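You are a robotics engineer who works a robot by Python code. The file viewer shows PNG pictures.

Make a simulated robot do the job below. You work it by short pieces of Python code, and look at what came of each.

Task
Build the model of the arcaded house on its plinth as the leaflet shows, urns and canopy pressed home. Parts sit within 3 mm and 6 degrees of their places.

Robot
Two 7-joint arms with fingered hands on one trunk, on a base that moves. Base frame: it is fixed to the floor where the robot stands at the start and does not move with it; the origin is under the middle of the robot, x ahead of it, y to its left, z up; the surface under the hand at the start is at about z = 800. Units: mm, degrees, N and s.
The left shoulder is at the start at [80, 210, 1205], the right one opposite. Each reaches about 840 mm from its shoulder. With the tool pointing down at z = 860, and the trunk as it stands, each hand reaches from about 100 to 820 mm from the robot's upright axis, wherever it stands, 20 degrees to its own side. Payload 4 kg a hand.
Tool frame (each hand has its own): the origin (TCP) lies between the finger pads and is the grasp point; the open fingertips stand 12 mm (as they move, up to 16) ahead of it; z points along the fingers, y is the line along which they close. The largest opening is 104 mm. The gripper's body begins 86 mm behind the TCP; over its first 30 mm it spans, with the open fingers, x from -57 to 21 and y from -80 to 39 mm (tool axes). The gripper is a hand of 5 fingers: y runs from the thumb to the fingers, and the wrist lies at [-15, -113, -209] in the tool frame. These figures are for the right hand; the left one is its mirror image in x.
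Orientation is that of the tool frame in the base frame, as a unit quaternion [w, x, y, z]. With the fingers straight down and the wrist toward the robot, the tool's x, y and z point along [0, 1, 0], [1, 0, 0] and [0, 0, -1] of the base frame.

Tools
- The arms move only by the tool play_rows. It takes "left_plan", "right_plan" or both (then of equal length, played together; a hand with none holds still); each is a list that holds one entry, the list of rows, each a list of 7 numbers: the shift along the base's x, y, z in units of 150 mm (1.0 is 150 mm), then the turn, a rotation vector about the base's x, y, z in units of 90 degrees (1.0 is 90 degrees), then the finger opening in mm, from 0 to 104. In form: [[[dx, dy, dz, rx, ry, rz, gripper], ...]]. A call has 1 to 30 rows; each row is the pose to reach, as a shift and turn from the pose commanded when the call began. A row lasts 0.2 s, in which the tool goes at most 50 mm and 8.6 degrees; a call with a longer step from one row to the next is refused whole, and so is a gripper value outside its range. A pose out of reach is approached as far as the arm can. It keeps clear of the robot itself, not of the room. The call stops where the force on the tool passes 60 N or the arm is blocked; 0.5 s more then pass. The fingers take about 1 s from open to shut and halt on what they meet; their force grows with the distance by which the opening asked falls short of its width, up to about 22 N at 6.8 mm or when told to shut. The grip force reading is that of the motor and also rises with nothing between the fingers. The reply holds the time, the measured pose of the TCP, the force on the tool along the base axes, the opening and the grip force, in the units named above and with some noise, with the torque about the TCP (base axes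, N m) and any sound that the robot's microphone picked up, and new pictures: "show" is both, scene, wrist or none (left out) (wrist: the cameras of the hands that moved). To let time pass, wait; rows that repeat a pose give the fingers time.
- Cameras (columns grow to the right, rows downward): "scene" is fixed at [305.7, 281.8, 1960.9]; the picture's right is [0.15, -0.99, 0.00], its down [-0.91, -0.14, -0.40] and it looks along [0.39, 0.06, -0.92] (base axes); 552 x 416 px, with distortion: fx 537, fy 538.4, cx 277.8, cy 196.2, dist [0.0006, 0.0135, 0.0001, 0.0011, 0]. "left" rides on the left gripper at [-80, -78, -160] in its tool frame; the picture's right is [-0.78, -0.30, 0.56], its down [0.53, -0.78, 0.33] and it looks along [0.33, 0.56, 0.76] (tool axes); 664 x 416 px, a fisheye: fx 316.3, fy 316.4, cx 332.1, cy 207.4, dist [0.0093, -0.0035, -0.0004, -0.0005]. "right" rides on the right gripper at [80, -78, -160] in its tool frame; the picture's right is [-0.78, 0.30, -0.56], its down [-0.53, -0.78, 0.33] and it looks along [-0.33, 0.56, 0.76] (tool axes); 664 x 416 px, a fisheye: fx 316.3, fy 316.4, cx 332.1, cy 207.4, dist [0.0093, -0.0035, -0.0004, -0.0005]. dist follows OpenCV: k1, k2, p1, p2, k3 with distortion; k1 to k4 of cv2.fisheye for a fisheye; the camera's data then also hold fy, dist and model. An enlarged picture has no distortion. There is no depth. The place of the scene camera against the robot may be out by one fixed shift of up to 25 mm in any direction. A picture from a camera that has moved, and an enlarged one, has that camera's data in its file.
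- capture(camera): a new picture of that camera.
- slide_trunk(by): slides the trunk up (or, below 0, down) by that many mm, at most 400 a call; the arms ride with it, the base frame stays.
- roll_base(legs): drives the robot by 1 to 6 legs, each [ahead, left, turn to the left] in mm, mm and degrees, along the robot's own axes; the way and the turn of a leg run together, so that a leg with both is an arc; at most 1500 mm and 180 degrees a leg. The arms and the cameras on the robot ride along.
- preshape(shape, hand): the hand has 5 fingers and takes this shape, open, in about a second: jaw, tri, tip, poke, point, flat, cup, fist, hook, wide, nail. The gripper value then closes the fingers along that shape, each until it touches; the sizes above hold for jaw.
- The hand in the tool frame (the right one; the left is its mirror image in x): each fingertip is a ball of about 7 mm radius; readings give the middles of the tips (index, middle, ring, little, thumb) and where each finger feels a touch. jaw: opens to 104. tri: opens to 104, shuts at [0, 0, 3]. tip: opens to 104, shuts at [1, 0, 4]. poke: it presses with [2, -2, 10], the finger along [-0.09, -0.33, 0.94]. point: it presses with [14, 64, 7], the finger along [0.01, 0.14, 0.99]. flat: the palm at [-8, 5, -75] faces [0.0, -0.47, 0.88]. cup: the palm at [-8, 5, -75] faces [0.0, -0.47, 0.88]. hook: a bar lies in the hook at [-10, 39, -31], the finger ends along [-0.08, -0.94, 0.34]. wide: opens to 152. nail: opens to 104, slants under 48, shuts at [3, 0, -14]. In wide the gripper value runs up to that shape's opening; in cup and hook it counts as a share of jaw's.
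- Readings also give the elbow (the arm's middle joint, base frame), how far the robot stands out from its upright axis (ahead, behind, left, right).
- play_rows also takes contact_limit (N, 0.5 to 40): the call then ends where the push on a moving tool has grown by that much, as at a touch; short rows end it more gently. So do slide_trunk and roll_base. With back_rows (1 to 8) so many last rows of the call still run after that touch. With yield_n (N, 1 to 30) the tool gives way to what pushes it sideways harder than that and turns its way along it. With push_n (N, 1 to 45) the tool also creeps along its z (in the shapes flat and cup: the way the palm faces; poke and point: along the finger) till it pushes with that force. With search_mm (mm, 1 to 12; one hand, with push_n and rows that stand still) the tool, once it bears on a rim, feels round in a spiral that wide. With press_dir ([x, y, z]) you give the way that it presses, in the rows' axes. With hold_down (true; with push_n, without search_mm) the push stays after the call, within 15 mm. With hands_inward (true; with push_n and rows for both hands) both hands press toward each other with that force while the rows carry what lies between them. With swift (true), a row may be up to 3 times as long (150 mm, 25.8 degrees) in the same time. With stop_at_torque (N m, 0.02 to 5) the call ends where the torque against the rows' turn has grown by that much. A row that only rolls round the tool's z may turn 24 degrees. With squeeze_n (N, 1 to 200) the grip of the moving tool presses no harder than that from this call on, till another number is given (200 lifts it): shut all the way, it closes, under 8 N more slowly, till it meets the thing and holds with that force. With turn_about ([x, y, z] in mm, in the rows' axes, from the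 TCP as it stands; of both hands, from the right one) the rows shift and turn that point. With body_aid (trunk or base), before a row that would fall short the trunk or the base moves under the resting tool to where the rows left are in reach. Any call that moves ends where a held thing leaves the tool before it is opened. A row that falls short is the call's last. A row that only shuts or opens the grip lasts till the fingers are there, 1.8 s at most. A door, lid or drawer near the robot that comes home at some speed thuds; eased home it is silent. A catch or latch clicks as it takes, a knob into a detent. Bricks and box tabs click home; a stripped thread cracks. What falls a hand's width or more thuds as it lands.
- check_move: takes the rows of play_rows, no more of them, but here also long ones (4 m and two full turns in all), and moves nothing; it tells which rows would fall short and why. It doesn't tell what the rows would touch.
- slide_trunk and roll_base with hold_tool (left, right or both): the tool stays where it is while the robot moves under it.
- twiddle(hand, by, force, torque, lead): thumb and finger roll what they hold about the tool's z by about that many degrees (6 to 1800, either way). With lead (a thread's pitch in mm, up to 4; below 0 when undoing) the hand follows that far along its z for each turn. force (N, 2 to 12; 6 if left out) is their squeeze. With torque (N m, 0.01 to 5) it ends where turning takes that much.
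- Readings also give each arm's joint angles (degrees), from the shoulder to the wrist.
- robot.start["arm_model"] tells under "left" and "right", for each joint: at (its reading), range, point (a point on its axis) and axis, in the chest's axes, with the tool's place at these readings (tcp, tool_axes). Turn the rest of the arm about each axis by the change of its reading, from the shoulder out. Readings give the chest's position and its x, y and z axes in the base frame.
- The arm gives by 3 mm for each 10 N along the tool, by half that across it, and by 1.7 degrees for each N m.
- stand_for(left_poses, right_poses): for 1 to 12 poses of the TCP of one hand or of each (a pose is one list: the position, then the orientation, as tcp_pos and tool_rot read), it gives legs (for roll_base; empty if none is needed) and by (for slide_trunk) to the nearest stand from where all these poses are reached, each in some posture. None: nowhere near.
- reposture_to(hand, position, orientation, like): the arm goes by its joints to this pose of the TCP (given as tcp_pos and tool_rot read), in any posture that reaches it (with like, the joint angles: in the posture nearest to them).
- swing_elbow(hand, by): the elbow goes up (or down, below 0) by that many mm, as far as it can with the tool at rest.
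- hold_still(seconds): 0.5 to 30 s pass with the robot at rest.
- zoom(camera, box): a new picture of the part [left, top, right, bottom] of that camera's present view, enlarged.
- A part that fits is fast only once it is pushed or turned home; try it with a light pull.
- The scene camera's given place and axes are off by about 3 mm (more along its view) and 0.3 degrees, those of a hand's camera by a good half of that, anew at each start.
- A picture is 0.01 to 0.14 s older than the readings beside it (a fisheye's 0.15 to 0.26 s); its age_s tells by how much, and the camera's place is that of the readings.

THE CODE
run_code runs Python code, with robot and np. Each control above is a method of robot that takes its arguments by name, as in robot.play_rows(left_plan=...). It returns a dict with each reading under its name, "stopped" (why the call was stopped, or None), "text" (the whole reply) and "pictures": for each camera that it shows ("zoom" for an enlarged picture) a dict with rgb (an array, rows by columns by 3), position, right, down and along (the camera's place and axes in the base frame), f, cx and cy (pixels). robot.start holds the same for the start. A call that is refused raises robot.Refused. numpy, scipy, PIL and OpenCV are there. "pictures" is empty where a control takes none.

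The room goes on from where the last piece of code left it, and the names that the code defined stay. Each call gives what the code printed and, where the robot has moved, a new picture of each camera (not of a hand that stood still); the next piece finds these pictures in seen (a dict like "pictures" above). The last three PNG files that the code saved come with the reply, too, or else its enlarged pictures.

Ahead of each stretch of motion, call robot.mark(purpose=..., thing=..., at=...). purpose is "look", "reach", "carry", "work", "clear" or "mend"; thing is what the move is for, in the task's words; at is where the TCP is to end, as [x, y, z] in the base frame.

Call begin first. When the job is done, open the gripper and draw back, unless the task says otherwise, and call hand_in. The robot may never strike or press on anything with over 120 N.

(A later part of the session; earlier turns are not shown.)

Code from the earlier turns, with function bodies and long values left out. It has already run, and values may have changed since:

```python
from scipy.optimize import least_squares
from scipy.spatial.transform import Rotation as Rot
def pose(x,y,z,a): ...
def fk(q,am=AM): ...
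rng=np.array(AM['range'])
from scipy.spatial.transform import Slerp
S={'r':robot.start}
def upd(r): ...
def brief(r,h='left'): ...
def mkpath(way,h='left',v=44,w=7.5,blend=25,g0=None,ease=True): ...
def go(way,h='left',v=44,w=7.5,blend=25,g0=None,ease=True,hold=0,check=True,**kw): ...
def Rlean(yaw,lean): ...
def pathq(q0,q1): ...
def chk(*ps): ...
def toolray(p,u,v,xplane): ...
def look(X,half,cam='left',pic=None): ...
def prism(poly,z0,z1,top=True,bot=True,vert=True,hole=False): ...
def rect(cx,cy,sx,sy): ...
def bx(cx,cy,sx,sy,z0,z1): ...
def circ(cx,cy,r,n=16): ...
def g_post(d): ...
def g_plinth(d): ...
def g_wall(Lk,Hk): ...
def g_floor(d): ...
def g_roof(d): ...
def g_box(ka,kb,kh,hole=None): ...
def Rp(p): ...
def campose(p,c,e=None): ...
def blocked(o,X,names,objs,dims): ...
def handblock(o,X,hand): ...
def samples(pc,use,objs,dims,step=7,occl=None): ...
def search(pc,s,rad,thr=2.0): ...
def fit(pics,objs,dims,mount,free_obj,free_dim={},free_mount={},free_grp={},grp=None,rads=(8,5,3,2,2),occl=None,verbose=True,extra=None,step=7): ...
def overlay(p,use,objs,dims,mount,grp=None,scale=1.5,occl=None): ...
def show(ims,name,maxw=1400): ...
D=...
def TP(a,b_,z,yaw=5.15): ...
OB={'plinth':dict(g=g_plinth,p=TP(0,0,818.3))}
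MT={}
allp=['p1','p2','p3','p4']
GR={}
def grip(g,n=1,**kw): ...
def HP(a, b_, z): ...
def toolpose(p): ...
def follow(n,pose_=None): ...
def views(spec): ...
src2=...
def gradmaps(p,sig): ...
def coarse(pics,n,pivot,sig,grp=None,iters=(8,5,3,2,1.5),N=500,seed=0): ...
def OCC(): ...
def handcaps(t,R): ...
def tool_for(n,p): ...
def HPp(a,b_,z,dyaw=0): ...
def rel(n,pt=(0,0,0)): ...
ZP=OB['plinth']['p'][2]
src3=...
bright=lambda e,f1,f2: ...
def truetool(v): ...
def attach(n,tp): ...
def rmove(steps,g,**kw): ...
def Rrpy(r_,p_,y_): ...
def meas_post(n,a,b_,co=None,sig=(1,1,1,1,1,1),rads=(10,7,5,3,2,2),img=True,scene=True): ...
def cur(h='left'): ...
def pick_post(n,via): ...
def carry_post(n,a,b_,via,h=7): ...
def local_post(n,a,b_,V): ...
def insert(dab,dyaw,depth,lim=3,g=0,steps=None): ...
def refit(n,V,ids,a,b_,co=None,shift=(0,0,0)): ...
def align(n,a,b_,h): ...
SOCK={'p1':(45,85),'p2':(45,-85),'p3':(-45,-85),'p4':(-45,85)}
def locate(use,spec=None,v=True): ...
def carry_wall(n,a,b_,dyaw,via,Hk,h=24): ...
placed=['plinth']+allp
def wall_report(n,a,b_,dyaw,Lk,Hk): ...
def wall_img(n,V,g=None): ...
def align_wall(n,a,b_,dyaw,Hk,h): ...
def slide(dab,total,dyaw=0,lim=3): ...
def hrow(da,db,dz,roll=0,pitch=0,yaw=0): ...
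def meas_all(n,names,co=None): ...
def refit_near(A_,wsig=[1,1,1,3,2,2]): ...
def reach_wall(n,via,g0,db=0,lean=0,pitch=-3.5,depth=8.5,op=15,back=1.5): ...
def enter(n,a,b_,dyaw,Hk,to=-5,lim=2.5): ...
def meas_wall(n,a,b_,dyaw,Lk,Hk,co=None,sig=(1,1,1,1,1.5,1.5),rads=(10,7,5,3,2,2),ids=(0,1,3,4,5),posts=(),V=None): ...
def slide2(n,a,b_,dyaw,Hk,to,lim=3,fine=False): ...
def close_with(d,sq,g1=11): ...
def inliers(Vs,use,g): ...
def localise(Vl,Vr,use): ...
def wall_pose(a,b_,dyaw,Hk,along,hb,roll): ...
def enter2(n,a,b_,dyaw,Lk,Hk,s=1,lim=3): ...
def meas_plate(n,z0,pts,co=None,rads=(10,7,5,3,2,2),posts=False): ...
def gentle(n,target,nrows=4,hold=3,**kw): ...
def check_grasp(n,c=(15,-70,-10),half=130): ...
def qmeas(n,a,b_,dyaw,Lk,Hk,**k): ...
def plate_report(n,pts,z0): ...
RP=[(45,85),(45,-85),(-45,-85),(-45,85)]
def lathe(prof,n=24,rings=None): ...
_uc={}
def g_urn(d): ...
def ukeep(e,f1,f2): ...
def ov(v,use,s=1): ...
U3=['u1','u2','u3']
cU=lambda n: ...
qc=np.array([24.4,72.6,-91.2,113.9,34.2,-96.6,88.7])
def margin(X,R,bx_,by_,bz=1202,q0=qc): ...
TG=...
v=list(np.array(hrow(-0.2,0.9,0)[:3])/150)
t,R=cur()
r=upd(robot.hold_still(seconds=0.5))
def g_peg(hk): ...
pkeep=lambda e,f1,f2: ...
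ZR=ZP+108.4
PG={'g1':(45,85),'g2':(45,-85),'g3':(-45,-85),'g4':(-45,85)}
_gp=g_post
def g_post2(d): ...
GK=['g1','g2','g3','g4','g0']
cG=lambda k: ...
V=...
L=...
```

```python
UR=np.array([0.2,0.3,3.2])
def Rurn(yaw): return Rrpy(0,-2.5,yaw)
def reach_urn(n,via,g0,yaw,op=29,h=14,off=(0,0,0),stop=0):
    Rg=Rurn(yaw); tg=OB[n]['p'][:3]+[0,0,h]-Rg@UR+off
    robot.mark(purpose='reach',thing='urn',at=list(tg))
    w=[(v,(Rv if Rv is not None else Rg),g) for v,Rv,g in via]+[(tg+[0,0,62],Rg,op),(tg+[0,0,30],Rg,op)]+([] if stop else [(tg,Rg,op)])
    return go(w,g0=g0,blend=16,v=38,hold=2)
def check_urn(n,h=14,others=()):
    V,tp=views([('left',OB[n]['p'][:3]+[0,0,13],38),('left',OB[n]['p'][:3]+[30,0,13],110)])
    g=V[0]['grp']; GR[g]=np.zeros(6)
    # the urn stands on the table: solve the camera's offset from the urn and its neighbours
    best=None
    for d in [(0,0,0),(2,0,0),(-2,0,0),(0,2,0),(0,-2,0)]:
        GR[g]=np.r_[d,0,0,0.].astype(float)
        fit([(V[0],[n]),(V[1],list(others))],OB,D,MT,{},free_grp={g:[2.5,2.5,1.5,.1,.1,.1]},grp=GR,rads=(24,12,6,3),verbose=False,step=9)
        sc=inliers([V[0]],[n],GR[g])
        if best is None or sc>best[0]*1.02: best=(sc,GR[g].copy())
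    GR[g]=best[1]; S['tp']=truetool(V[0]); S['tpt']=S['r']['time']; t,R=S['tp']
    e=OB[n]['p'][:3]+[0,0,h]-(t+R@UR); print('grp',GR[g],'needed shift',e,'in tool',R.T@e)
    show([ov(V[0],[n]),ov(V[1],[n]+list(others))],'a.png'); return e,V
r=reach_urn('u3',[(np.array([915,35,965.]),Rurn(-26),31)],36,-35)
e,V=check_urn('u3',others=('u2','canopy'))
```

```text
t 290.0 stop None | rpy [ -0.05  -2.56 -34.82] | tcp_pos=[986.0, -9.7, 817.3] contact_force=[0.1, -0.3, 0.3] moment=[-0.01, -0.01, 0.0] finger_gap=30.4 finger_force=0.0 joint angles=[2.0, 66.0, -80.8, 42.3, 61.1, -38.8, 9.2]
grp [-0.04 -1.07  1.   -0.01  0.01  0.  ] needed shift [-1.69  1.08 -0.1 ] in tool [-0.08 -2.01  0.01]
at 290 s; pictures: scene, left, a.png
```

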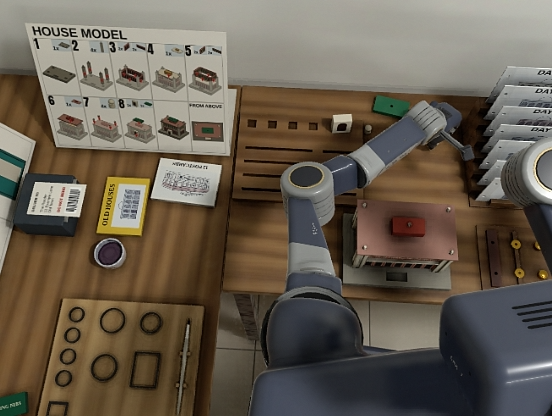

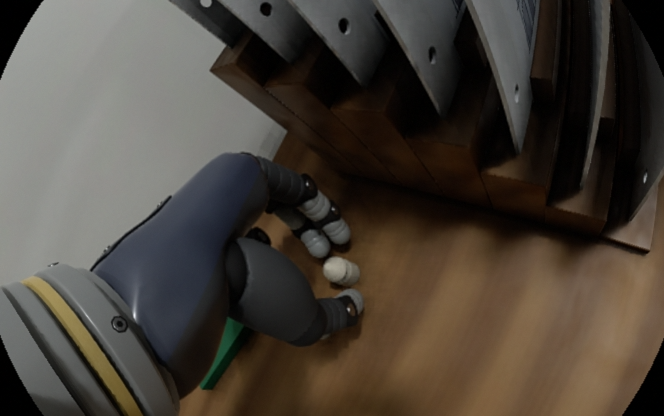

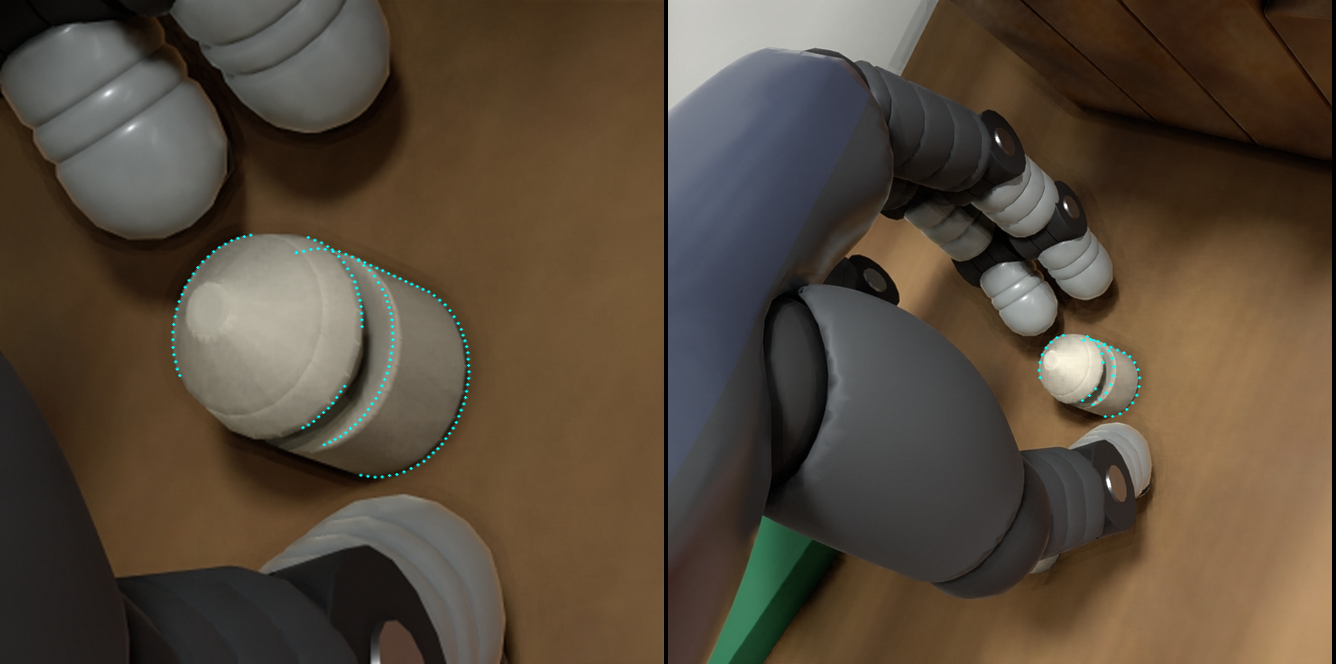

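```python
def close_urn(e,sq=10):
    v=list(np.array(e)/150)
    r=upd(robot.play_rows(left_plan=[[v+[0,0,0,22],v+[0,0,0,0],v+[0,0,0,0],v+[0,0,0,0]]],squeeze_n=sq)); brief(r); print(r['left_fingertips']); return r
gprev=GR[V[0]['grp']].copy()
r=close_urn(e*.8)
def inhand_urn(n,g=None,sig=(1,1,1,3,3,0)):
    t,R=toolpose(robot.capture(camera='left')['pictures']['left'])
    V,tp=views([('left',t+R@UR,38)]); GR[V[0]['grp']]=np.zeros(6) if g is None else g.copy()
    V[0]['hand']=[(a,b,r_-2.2) for a,b,r_ in V[0]['hand']]
    tt=truetool(V[0]); OB[n]['p'][:3]=tt[0]+tt[1]@UR-[0,0,14]; OB[n]['p'][3:]=0
    fit([(V[0],[n])],OB,D,MT,{n:sig},grp=GR,rads=(20,12,6,3),step=8,occl=[n])
    attach(n,tt); a,B=OB[n]['inhand']; print('neck in tool',a+B@[0,0,14],'tilt',OB[n]['p'][3:5])
    show([ov(V[0],[n])],'a.png'); return V
V=inhand_urn('u3',gprev)
```

```text
t 292.1 stop None | rpy [ -0.05  -2.56 -34.82] | tcp_pos=[986.4, -8.4, 818.5] contact_force=[0.3, 0.7, 0.4] moment=[-0.04, 0.02, 0.0] finger_gap=8.9 finger_force=7.9 joint angles=[2.4, 65.9, -81.0, 42.9, 60.8, -39.0, 9.5]
   >> left_touch: [[-6.4, 5.2, 4.0], [6.2, 6.7, 3.4], -, -, [-0.9, -6.7, 3.2]]
[[-8.4, 8.4, 2.9], [8.6, 9.8, 3.7], [25.6, -7.4, -60.1], [35.9, -7.2, -65.3], [-0.9, -12.9, 1.7]]
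fit n 66 found 0.71 med 0.86 px
   u3 [985.4   -9.11 799.9    0.1    7.23   0.  ] sd [0.36 0.08 0.61 0.44 0.48]
neck in tool [0.24 0.66 3.93] tilt [0.1  7.23]
at 292 s; pictures: scene, left, a.png
```

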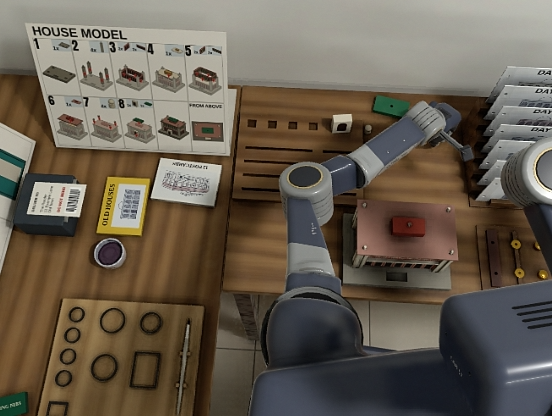

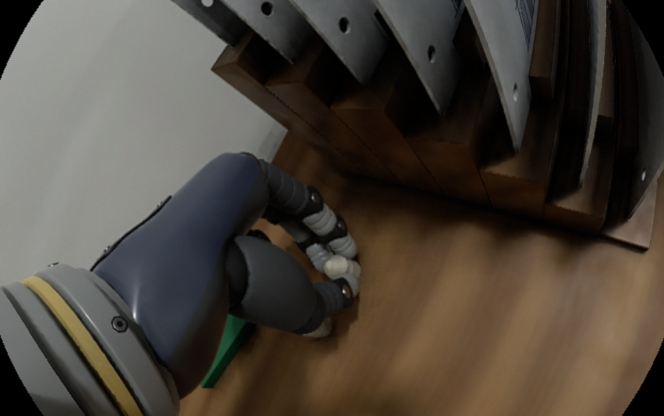

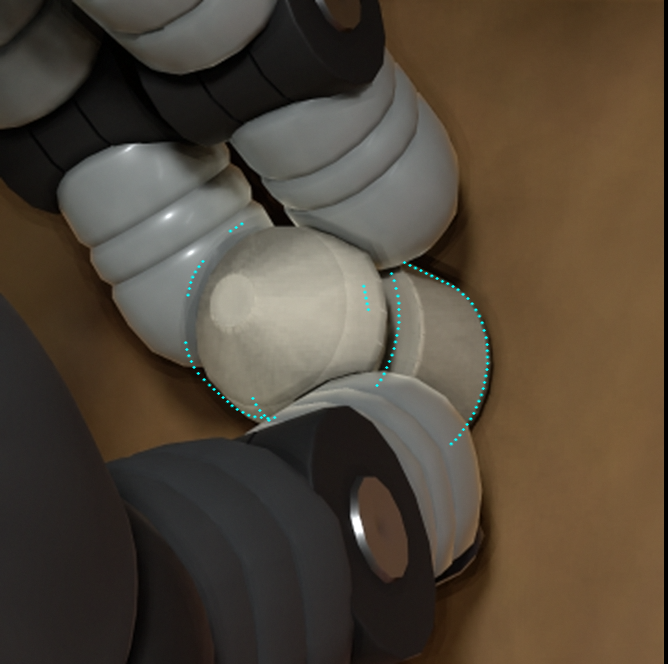

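```python
def ukeep(e,f1,f2):
    if f1*f2<0: return True
    if abs(e[0,2]-e[1,2])>.05 or min(f1,f2)<.1: return False
    z=e[0,2]
    return (abs(z-D['uh'])<.05 and np.hypot(*e[0,:2])>6.5) or z>D['uz2']-.05
for n_ in U3: OB[n_]['keep']=ukeep
i=[k for k in range(len(src2.split('def '))) if src2.split('def ')[k].startswith('coarse')]; print('def '+src2.split('def ')[i[0]] if i else src3[:3000])
```

```text
at 292 s; pictures: none, as the robot has not moved
```

```python
def urncaps(t,R):
    T_=np.array(S['r']['left_fingertips'],float); L=[]
    for i,up in((0,[0,14,-17]),(1,[0,14,-17]),(4,[0,-12,-22])):
        L.append((t+R@T_[i],t+R@(T_[i]+up),7.6))
    return L
def handblock(o,X,hand):
    bl=np.zeros(len(X),bool)
    if hand is None: return bl
    Dd=X-o; ln=np.linalg.norm(Dd,axis=1); u=Dd/ln[:,None]
    for a,b_,r in hand:
        for t in np.linspace(0,1,max(2,int(np.linalg.norm(b_-a)/3))):
            c=a+(b_-a)*t; s_=u@(c-o); dist=np.sqrt(np.maximum(np.sum((c-o)**2)-s_**2,0)); bl|=(dist<r)&(s_<ln+r)
    return bl
def score(Vs,n):
    tot=0;m=0
    for v in Vs:
        pc=campose(v,MT[v['cam']],GR.get(v.get('grp')))
        for s in samples(pc,[n],OB,D,step=7,occl=[n]):
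            search(pc,s,2); tot+=np.sum(s['w']**2*(np.abs(np.sum((s['m']-s['uv'])*s['nr'],1))<1.3)); m+=len(s['ok'])
    return tot,m
def fit_multi(Vs,n,sig,starts,rads=(12,7,4,2),extra=None):
    p0=OB[n]['p'].copy(); best=None
    for d in starts:
        OB[n]['p'][:]=p0+d
        try: fit([(v,[n]) for v in Vs],OB,D,MT,{n:sig},grp=GR,rads=rads,step=7,occl=[n],verbose=False,extra=extra)
        except Exception as e_: continue
        sc,m=score(Vs,n)
        if best is None or sc>best[0]: best=(sc,OB[n]['p'].copy(),m)
    OB[n]['p'][:]=best[1]; return best[0],best[2]
ST=[np.r_[x,y,0,0,0,0] for x,y in((0,0),(1.2,0),(-1.2,0),(0,1.2),(0,-1.2))]
def inhand_urn(n,g=None,sig=(1,1,.5,2,2,0)):
    t,R=toolpose(robot.capture(camera='left')['pictures']['left'])
    V,tp=views([('left',t+R@UR,38)]); GR[V[0]['grp']]=np.zeros(6) if g is None else g.copy()
    tt=truetool(V[0]); V[0]['hand']=urncaps(*tt)
    OB[n]['p'][:3]=tt[0]+tt[1]@[0,-.5,3]-[0,0,14]; OB[n]['p'][3:]=0
    print(fit_multi(V,n,sig,ST))
    attach(n,tt); a,B=OB[n]['inhand']; print('neck in tool',a+B@[0,0,14],'tilt',OB[n]['p'][3:5],'pos',OB[n]['p'][:3])
    show([ov(V[0],[n])],'a.png'); return V
V=inhand_urn('u3',gprev)
```

```text
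(np.float64(44.08909637881672), 127)
neck in tool [-1.05 -0.64  2.95] tilt [ 0.63 -1.37] pos [985.67  -9.27 800.72]
at 292 s; pictures: a.png
```

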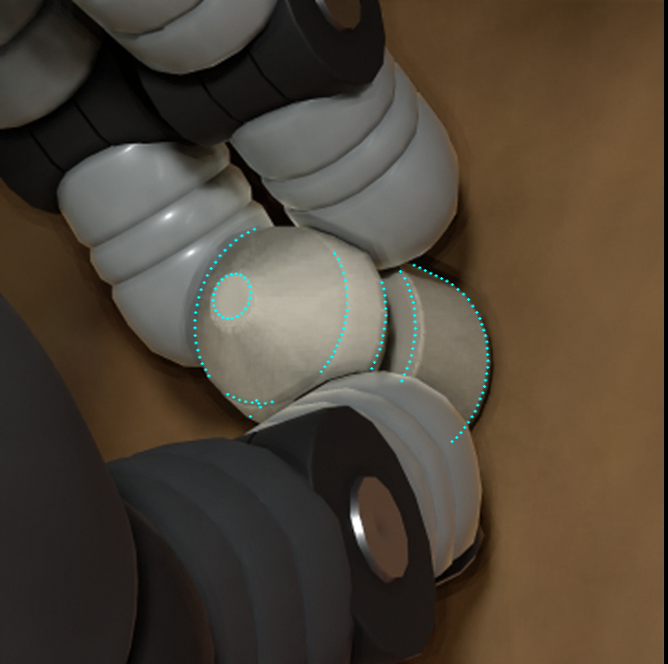

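```python
def urn_target(n,gk,h,yaw):
    """tool pose that stands the urn upright with its base h over the roof at peg gk"""
    a,B=OB[n]['inhand']; Rn=Rurn(yaw); ax=Rn@B[:,2]
    v=np.cross(ax,[0,0,1.]); Rd=Rot.from_rotvec(v*np.arcsin(min(1,np.linalg.norm(v)))/max(np.linalg.norm(v),1e-9)).as_matrix()@Rn
    return OB[gk]['p'][:3]+[0,0,h]-Rd@a,Rd
def carry_urn(n,gk,via,yaw,h=16):
    t,R=cur(); td,Rd=urn_target(n,gk,h,yaw); sl=Slerp([0,1],Rot.from_matrix([R,Rd]))
    robot.mark(purpose='carry',thing='urn onto its peg',at=list(td-[0,0,h]))
    return go([(t+[0,0,45],R,0)]+[(np.array(v,float),sl(f).as_matrix(),0) for v,f in via]+[(td+[0,0,16],Rd,0),(td,Rd,0)],blend=20,v=40,hold=3)
def meas_urn(n,gk,sig=(1.5,1.5,1,2,2,0),peg=True):
    follow(n); c=OB[n]['p'][:3]; g=OB[gk]['p'][:3]; m=(c+[0,0,13]+g+[0,0,5])/2
    V,tp=views([('left',m,50),('left',g+(HP(0,0,ZR)-g)*.3,150),('right',m,24),('right',HP(0,0,890),95),('scene',m,16),('left',g,90)])
    gl_,gr_=V[0]['grp'],V[2]['grp']; use=[x for x in placed if x!=n]
    localise([V[1],V[5]],[V[3]],use+[k for k in GK if k!=gk])
    tt=S['tp']; follow(n,tt); hc=urncaps(*tt)+[h_ for h_ in V[0]['hand'] if h_[2]>12]
    for v in(V[0],V[2],V[4]): v['hand']=hc
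    sc=fit_multi([V[0],V[2]],n,sig,ST)
    if peg: fit([(V[0],[gk]),(V[2],[gk])],OB,D,MT,{gk:[.4,.4,0,0,0,0]},grp=GR,rads=(8,5,3),step=6,verbose=False)
    attach(n,tt); a,B=OB[n]['inhand']
    print('score',sc,'urn base - peg foot',OB[n]['p'][:3]-OB[gk]['p'][:3],'tilt',OB[n]['p'][3:5],'| peg',rel(gk)[0],'| neck in tool',a+B@[0,0,14],'grp',GR[gl_],GR[gr_])
    show([ov(V[0],[n,gk,'roof']),ov(V[2],[n,gk,'roof']),ov(V[1],use,1)],'a.png',1900); return V
r=carry_urn('u3','g2',[([950,-6,945],.3),([850,-8,990],.8)],-35)
V=meas_urn('u3','g2')
```

```text
t 295.1 stop None | rpy [ -1.05  -1.78 -34.96] | tcp_pos=[756.4, -8.9, 962.0] contact_force=[0.4, 0.7, 0.5] moment=[-0.04, 0.02, 0.02] finger_gap=7.2 finger_force=10.4 joint angles=[21.3, 75.1, -87.0, 109.7, 46.3, -73.1, 55.1]
   >> left_touch: [[-6.2, 6.1, 3.1], [7.0, 6.4, 2.8], -, -, [0.3, -6.7, 2.8]]
score (np.float64(73.30817851651675), 169) urn base - peg foot [ 0.02 -2.63 17.54] tilt [-1.18 -0.58] | peg [ 45.27 -85.47 108.4 ] | neck in tool [-1.13 -0.64  2.32] grp [ 1.04 -1.82  1.49  0.09 -0.01  0.01] [-0.27  0.71 -0.23 -0.02 -0.04  0.02]
at 295 s; pictures: scene, left, a.png
```

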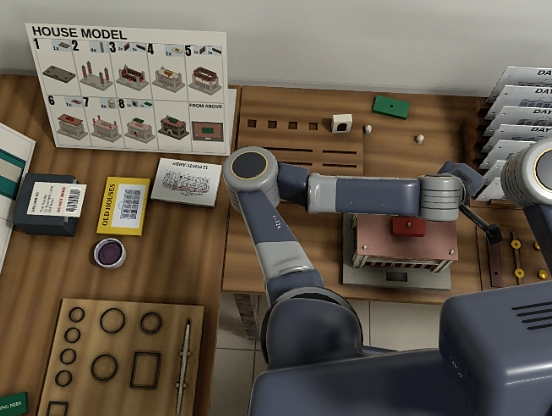

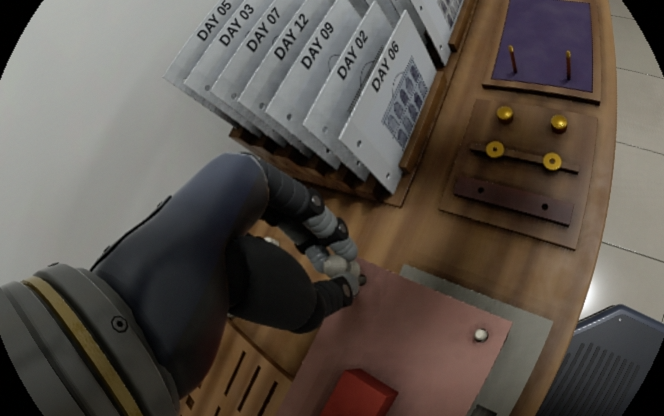

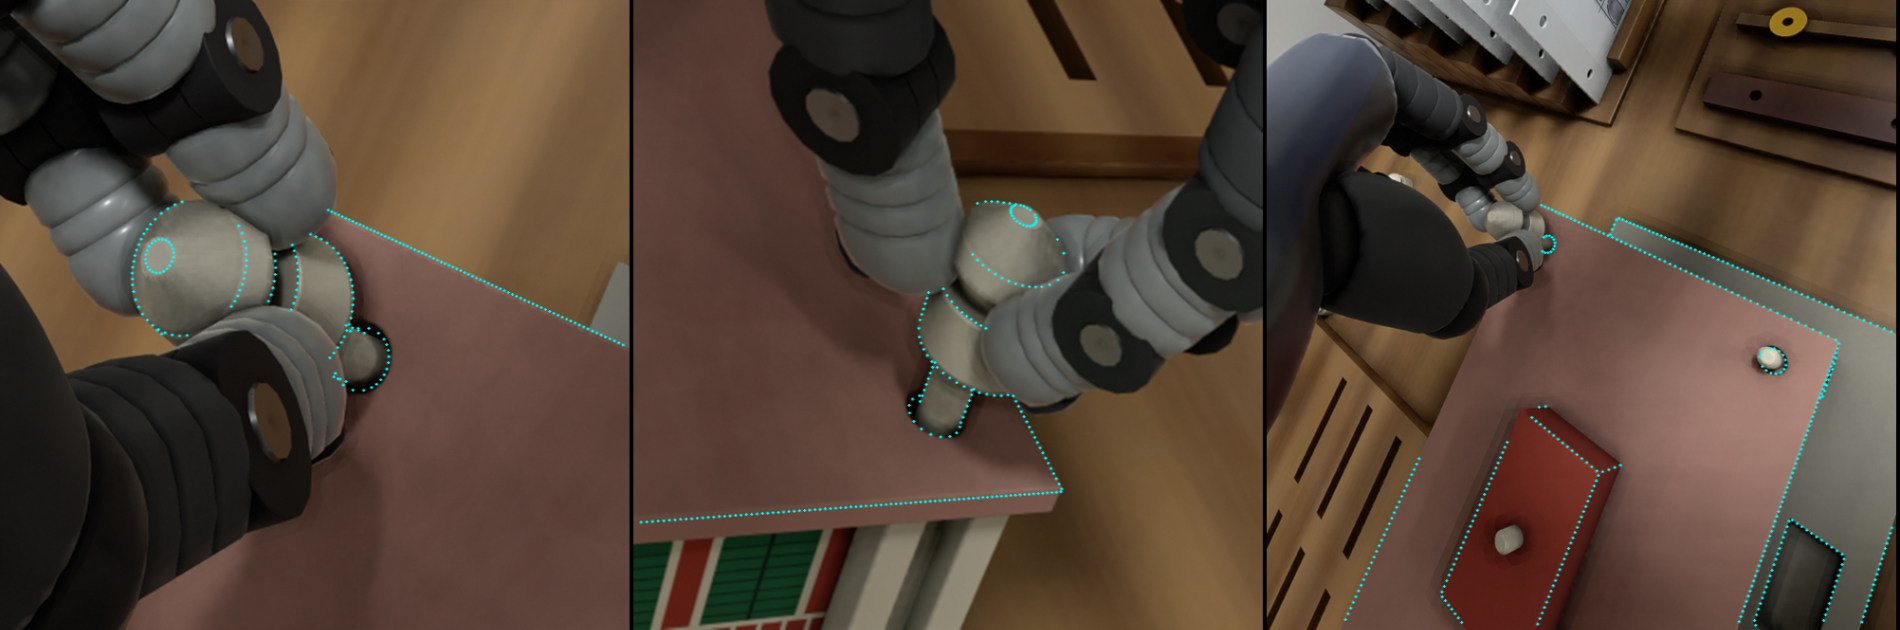

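```python
def urn_align(n,gk,h,nrows=4,hold=3,upright=.7,**kw):
    t0,R0_=cur(); a,B=OB[n]['inhand']; ax=R0_@B[:,2]; rv=np.cross(ax,[0,0,1.])*upright
    Rd=Rot.from_rotvec(rv).as_matrix()@R0_; td=OB[gk]['p'][:3]+[0,0,h]-Rd@a; d=np.r_[td-t0,np.degrees(rv)]; print('corr',d)
    fs=(1-np.cos(np.pi*np.arange(1,nrows+1)/nrows))/2
    return rmove([list(d*f) for f in list(fs)+[1]*hold],0,**kw)
r=urn_align('u3','g2',12.2)
V=meas_urn('u3','g2')
```

```text
corr [ 0.09  2.39 -5.33  0.82  0.4  -0.  ]
t 296.6 stop None | rpy [ -0.84  -1.37 -34.96] | tcp_pos=[756.6, -5.9, 957.4] contact_force=[0.0, 0.1, -0.8] moment=[0.01, 0.01, -0.04] finger_gap=7.2 finger_force=10.0 joint angles=[21.6, 74.7, -87.7, 109.6, 45.9, -72.9, 54.7]
   >> left_touch: [[-5.8, 5.1, 2.6], [7.0, 5.7, 2.1], -, -, [-0.1, -6.4, 2.5]]
score (np.float64(80.03721289249899), 179) urn base - peg foot [ 1.11  0.47 12.41] tilt [-1.1  -0.79] | peg [ 45.24 -85.47 108.4 ] | neck in tool [-0.92 -0.68  2.16] grp [-0.44 -1.77  1.08  0.04 -0.04  0.05] [-0.28  0.78 -0.16 -0.02 -0.04  0.04]
at 297 s; pictures: scene, left, a.png
```

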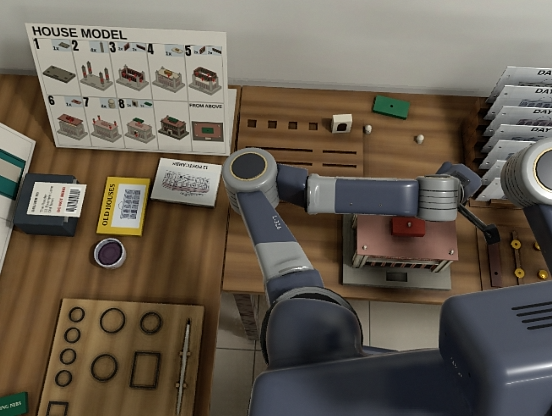

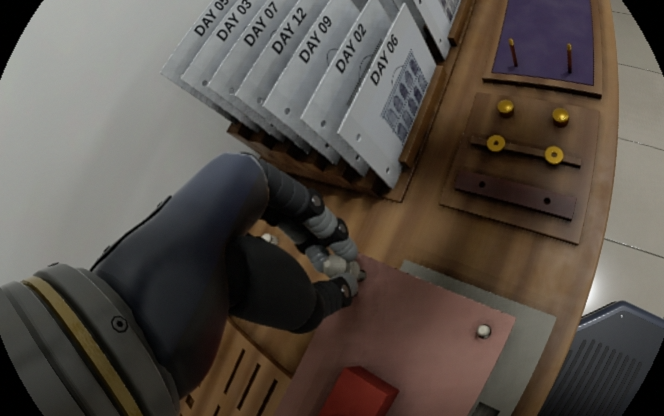

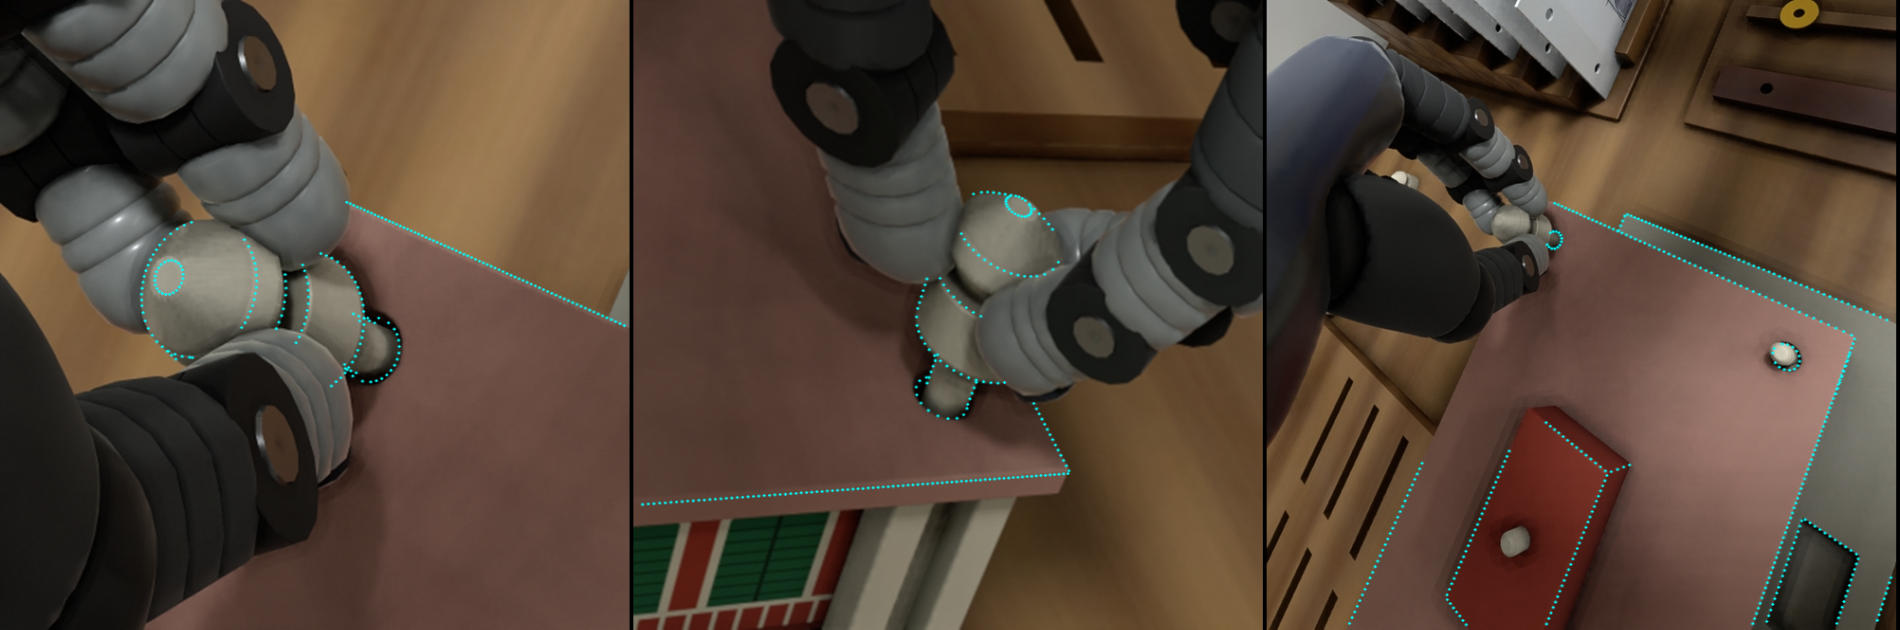

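```python
def urn_down(n,gk,lim=3,end=-1):
    e=OB[n]['p'][:3]-OB[gk]['p'][:3]; h=e[2]; d=np.r_[-e[:2],0]
    hs=[h,h,h-.6,h-1.5]+list(np.arange(h-2.7,end-.01,-1.3))
    z0=cur()[0][2]; r=rmove([list(d*min(1,(k+1)/2)+[0,0,x-h]) for k,x in enumerate(hs)],0,contact_limit=lim); print('went down',z0-r['left_tcp_pos'][2]); 
    print([l for l in r['text'].split('\n') if 'sound' in l or 'click' in l or 'heard' in l]); return r
r=urn_down('u3','g2')
V=meas_urn('u3','g2',peg=False)
```

```text
t 299.9 stop stopped in row 13 (left hand): the force on the tool changed by as much as was asked; the commanded pose now lies on the row's line, as far along as the tool got | rpy [ -0.78  -0.76 -34.97] | tcp_pos=[755.7, -7.5, 945.6] contact_force=[-0.3, 0.5, -0.7] moment=[-0.03, -0.05, 0.0] finger_gap=8.4 finger_force=9.9 joint angles=[21.2, 73.4, -88.7, 108.5, 44.9, -72.4, 54.5]
   >> left_touch: [[-4.3, 5.7, 2.3], [6.4, 6.1, 4.9], -, -, [0.7, -7.5, 2.8]]
   >> heard: snap
went down 11.100853137097147
['heard: snap']
score (np.float64(60.16987884481561), 161) urn base - peg foot [0.5  0.02 1.58] tilt [ 0.28 -0.8 ] | peg [ 45.24 -85.47 108.4 ] | neck in tool [-0.57 -0.96  1.49] grp [ 1.73 -1.18  0.82  0.21 -0.08  0.05] [-0.51  1.16 -0.28  0.02  0.    0.05]
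at 300 s; pictures: scene, left, a.png
```

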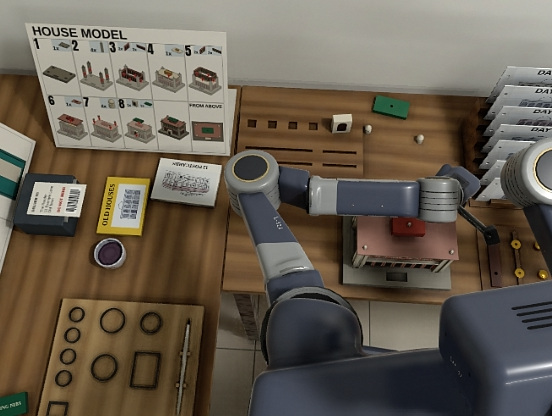

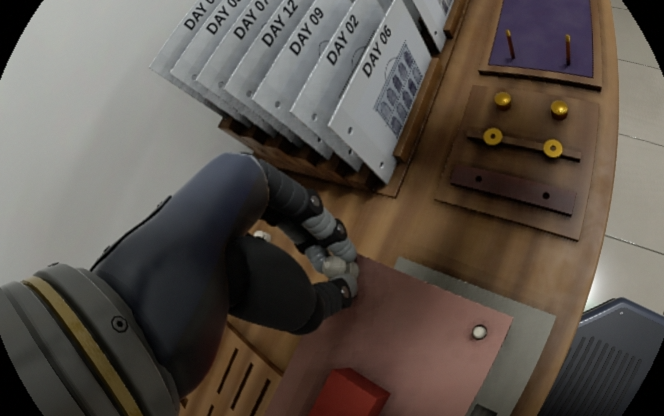

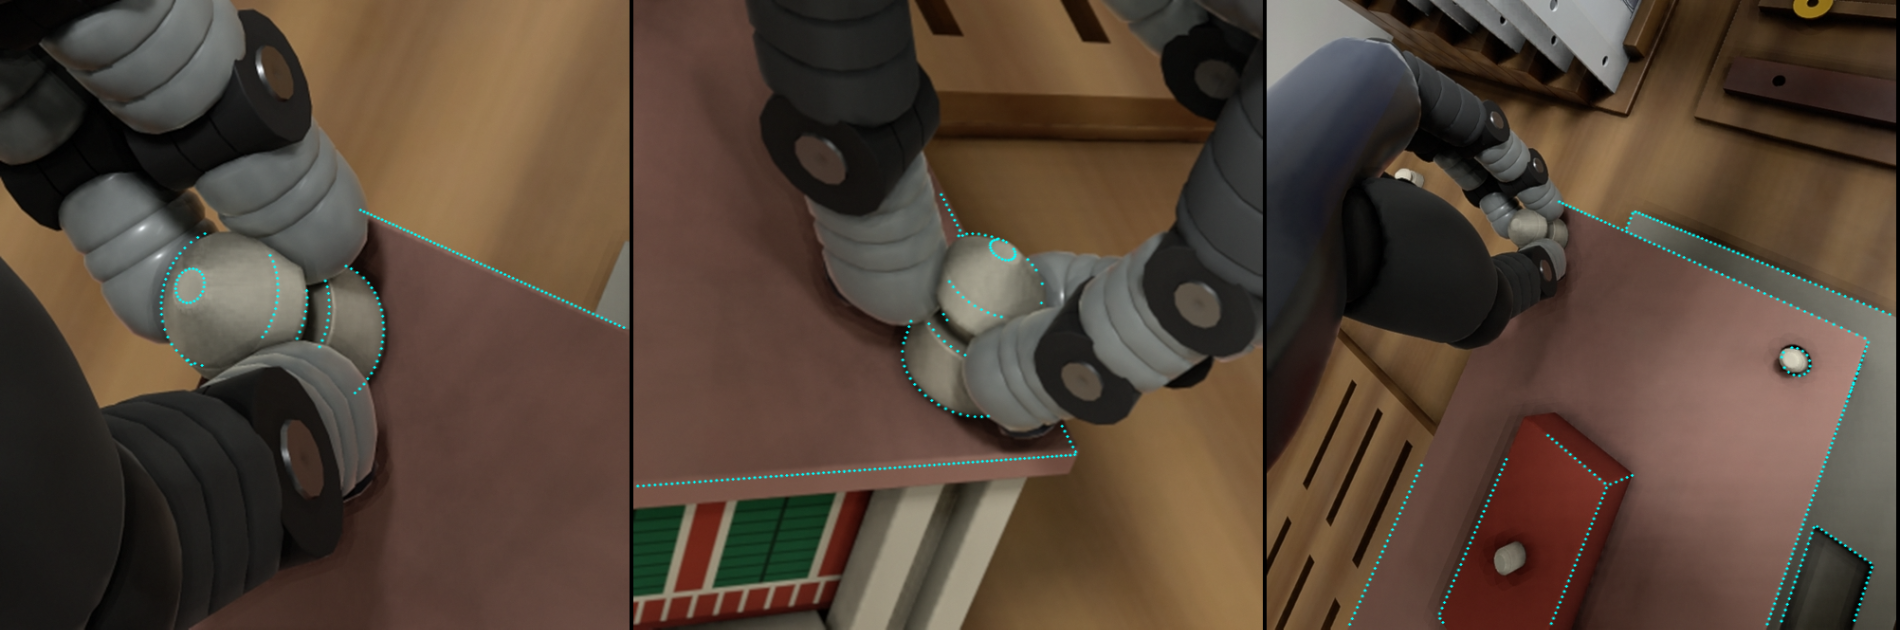

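```python
robot.mark(purpose='work',thing='press the urn home',at=[756,-7.5,944])
z0=r['left_tcp_pos'][2]
r=upd(robot.play_rows(left_plan=[[[0,0,0,0,0,0,0]]*5],push_n=9,press_dir=[0,0,-1],squeeze_n=14)); brief(r); print(r['text'][:600]); print(z0-r['left_tcp_pos'][2])
V=meas_urn('u3','g2',peg=False)
```

```text
t 301.1 stop None | rpy [ -0.74  -1.42 -34.96] | tcp_pos=[755.6, -6.6, 944.8] contact_force=[-0.2, 0.8, 10.4] moment=[0.02, -0.01, 0.02] finger_gap=8.5 finger_force=14.1 joint angles=[21.6, 72.9, -89.1, 108.7, 44.0, -71.9, 54.5]
   >> left_touch: [[-4.9, 5.0, 2.5], [5.7, 6.1, 6.7], -, -, [1.0, -7.2, 2.7]]
time: 301.1
left_tcp_pos: [755.6, -6.6, 944.8]
left_tool_rot: [0.014, 0.887, 0.462, 0.0]
left_contact_force: [-0.2, 0.8, 10.4]
left_mean force: [-0.28, 0.45, 8.26]
left_moment: [0.02, -0.01, 0.02]
left_finger_gap: 8.5
left_finger_force: 14.1
left_shape: tri
left_fingertips: [[-7.3, 7.0, 3.2], [9.6, 9.3, 2.7], [24.4, -5.4, -65.8], [36.9, -5.0, -70.2], [0.6, -12.2, 1.9]]
left_touch: [[-4.9, 5.0, 2.5], [5.7, 6.1, 6.7], -, -, [1.0, -7.2, 2.7]]
left_joint angles: [21.6, 72.9, -89.1, 108.7, 44.0, -71.9, 54.5]
left_elbow: [668.2, 374.2, 1112.2]
right_tcp_pos: [706.0, -251.0, 1059.5]
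right_tool_rot: [
0.8000000000000682
score (np.float64(60.49230490799283), 163) urn base - peg foot [ 0.67 -0.26  0.78] tilt [-0.44 -0.72] | peg [ 45.24 -85.47 108.4 ] | neck in tool [-0.54 -0.81  1.18] grp [ 0.64 -1.36 -0.16  0.2  -0.03 -0.04] [-0.3   0.51  0.18 -0.02  0.07  0.12]
at 301 s; pictures: scene, a.png
```

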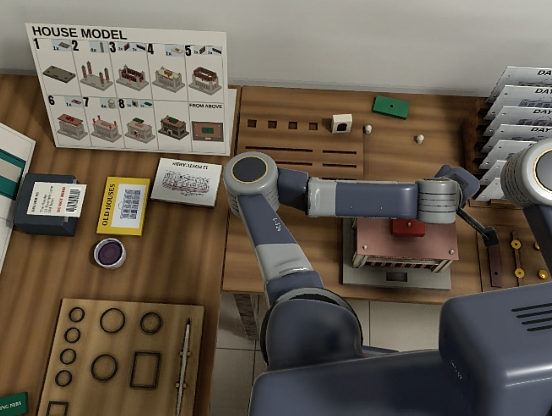

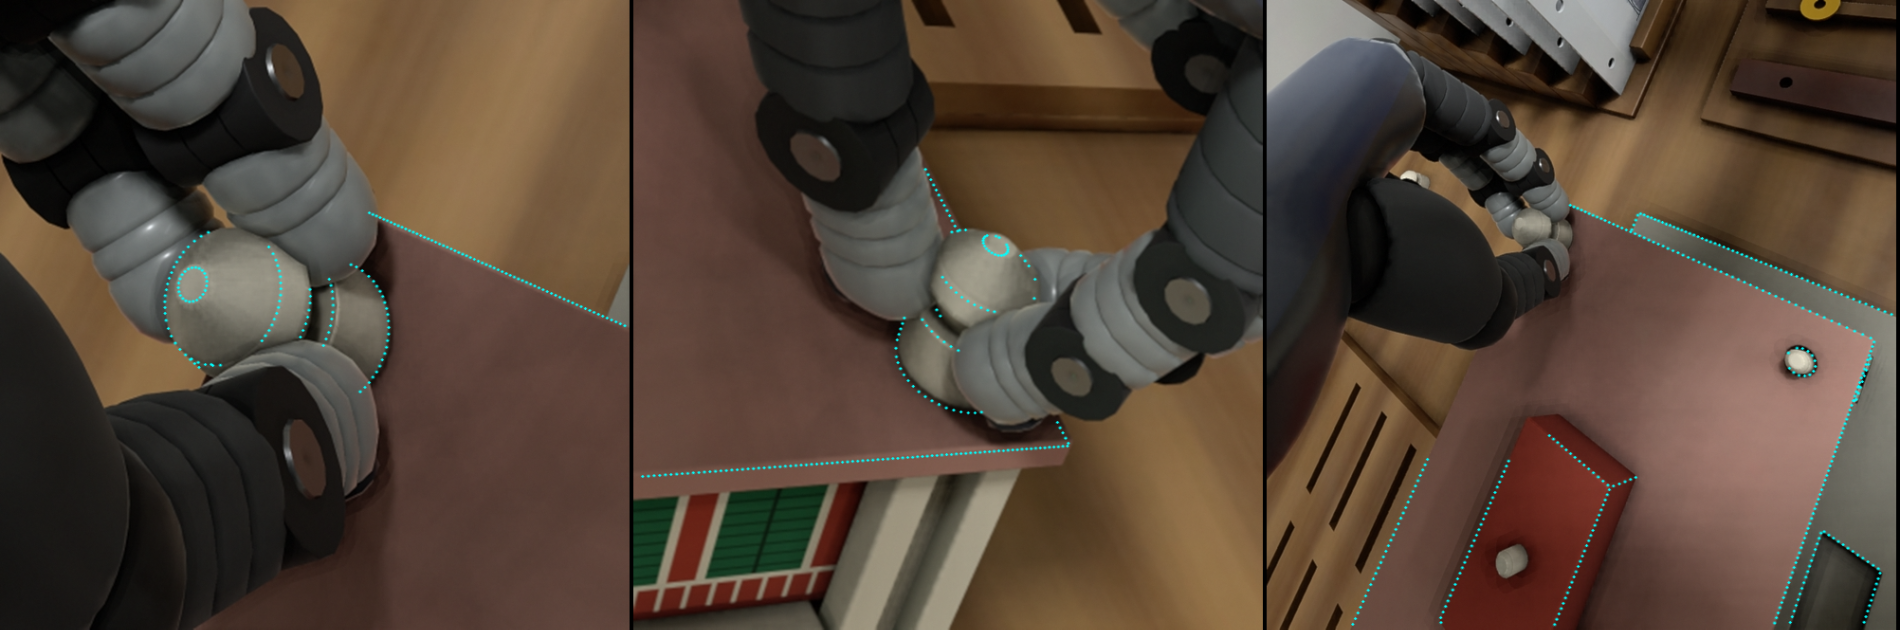

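```python
r=upd(robot.hold_still(seconds=0.5)); print(r['left_tcp_pos'],r['left_contact_force'],r.get('left_mean force'))
fz=r['left_contact_force'][2]; up=max(0,fz)*0.3+2.5; z0=r['left_tcp_pos'][2]
robot.mark(purpose='work',thing='light pull on the urn',at=[756,-7,947.5])
r=rmove([(0,0,up*f) for f in(.3,.6,.85,1,1,1,1)],0); print(r.get('left_mean force'),r['left_tcp_pos'][2]-z0)
keep_roof=OB['roof']['p'].copy()
follow('u3'); m=OB['g2']['p'][:3]+[0,0,8]
V,tp=views([('right',m,30),('right',HP(0,0,890),95),('left',m,50),('left',HP(0,-40,ZR),150),('scene',HP(0,0,900),62)])
localise([],[V[1]],[x for x in placed if x not in('roof','p2')])
fit([(V[0],['roof']),(V[1],['roof'])],OB,D,MT,{'roof':[.3,.3,1,1,1,.2]},grp=GR,rads=(8,5,3,2))
plate_report('roof',RP,102.4)
show([ov(V[0],['roof','p2']),V[0]['rgb']],'a.png'); OB['roof']['p'][:]=keep_roof
```

```text
[755.6, -6.6, 944.8] [-0.2, -0.4, 9.8] [-0.31, -0.04, 9.88]
t 303.3 stop None | rpy [ -0.84  -1.11 -34.97] | tcp_pos=[755.8, -6.5, 944.9] contact_force=[0.6, 0.7, -0.6] moment=[0.03, -0.05, 0.02] finger_gap=7.8 finger_force=14.0 joint angles=[21.4, 73.0, -88.8, 108.7, 44.4, -72.4, 54.5]
   >> left_touch: [[-6.8, 5.0, 2.1], [5.9, 6.1, 6.8], -, -, [0.2, -7.4, 3.1]]
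[0.45, 0.25, -0.59] 0.10000000000002274
fit n 281 found 0.93 med 0.34 px
   roof [703.09  72.47 928.44  -0.33  -0.31   4.89] sd [0.12 0.24 0.27 0.08 0.16 0.08]
   hole (45, 85) [ 0.61 -0.35  0.06]
   hole (45, -85) [-0.22 -0.35  1.04]
   hole (-45, -85) [-0.22  0.09  0.55]
   hole (-45, 85) [ 0.61  0.08 -0.43]
   centre [ 0.19 -0.13  0.31] angles [-0.33 -0.31 -0.28]
at 303 s; pictures: scene, a.png
```

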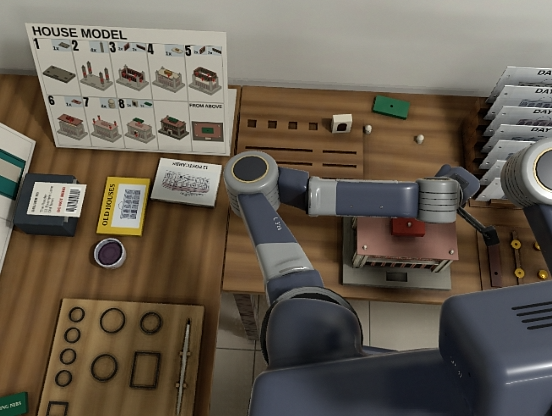

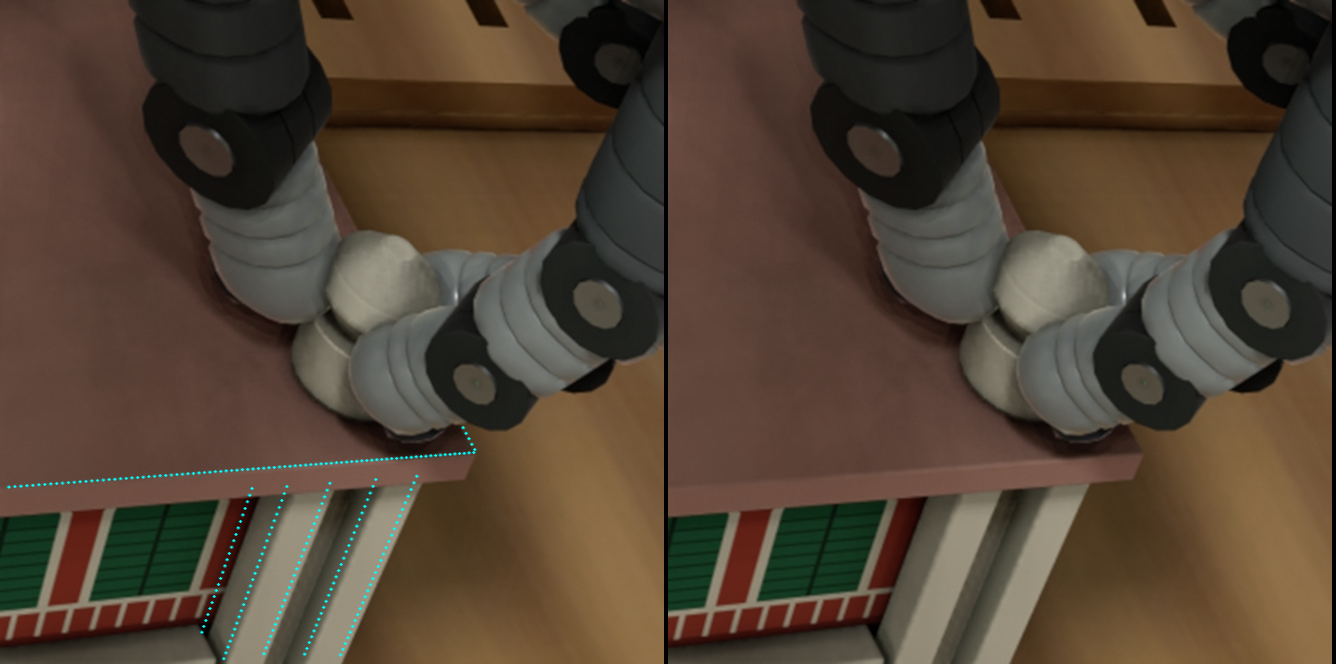

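```python
z0=r['left_tcp_pos'][2]
r=rmove([(0,0,2*f) for f in(.5,1,1,1,1)],0); print(r.get('left_mean force'),r['left_tcp_pos'][2]-z0)
V,tp=views([('right',m,30),('right',HP(0,0,890),95)])
localise([],[V[1]],[x for x in placed if x not in('roof','p2')])
fit([(V[0],['roof']),(V[1],['roof'])],OB,D,MT,{'roof':[.3,.3,1,1,1,.2]},grp=GR,rads=(12,8,5,3,2))
plate_report('roof',RP,102.4)
show([ov(V[0],['roof','p2']),V[0]['rgb']],'a.png'); OB['roof']['p'][:]=keep_roof
```

```text
t 304.4 stop None | rpy [ -0.84  -1.11 -34.97] | tcp_pos=[756.0, -7.8, 947.8] contact_force=[0.1, 1.1, -1.6] moment=[0.03, -0.06, 0.03] finger_gap=7.4 finger_force=14.0 joint angles=[21.3, 73.3, -88.4, 108.8, 44.7, -72.6, 54.3]
   >> left_touch: [[-6.0, 4.8, 2.4], [4.5, 5.8, 7.2], -, -, [-0.1, -7.4, 3.1]]
[0.25, 0.69, -1.35] 2.8999999999999773
fit n 301 found 0.82 med 0.33 px
   roof [703.54  71.94 927.02   0.72   0.22   5.12] sd [0.13 0.24 0.27 0.07 0.16 0.09]
   hole (45, 85) [ 0.62 -0.64 -0.22]
   hole (45, -85) [ 0.45 -0.63 -2.36]
   hole (-45, -85) [ 0.45 -0.54 -2.02]
   hole (-45, 85) [ 0.62 -0.55  0.12]
   centre [ 0.54 -0.59 -1.12] angles [ 0.72  0.22 -0.06]
at 304 s; pictures: scene, a.png
```

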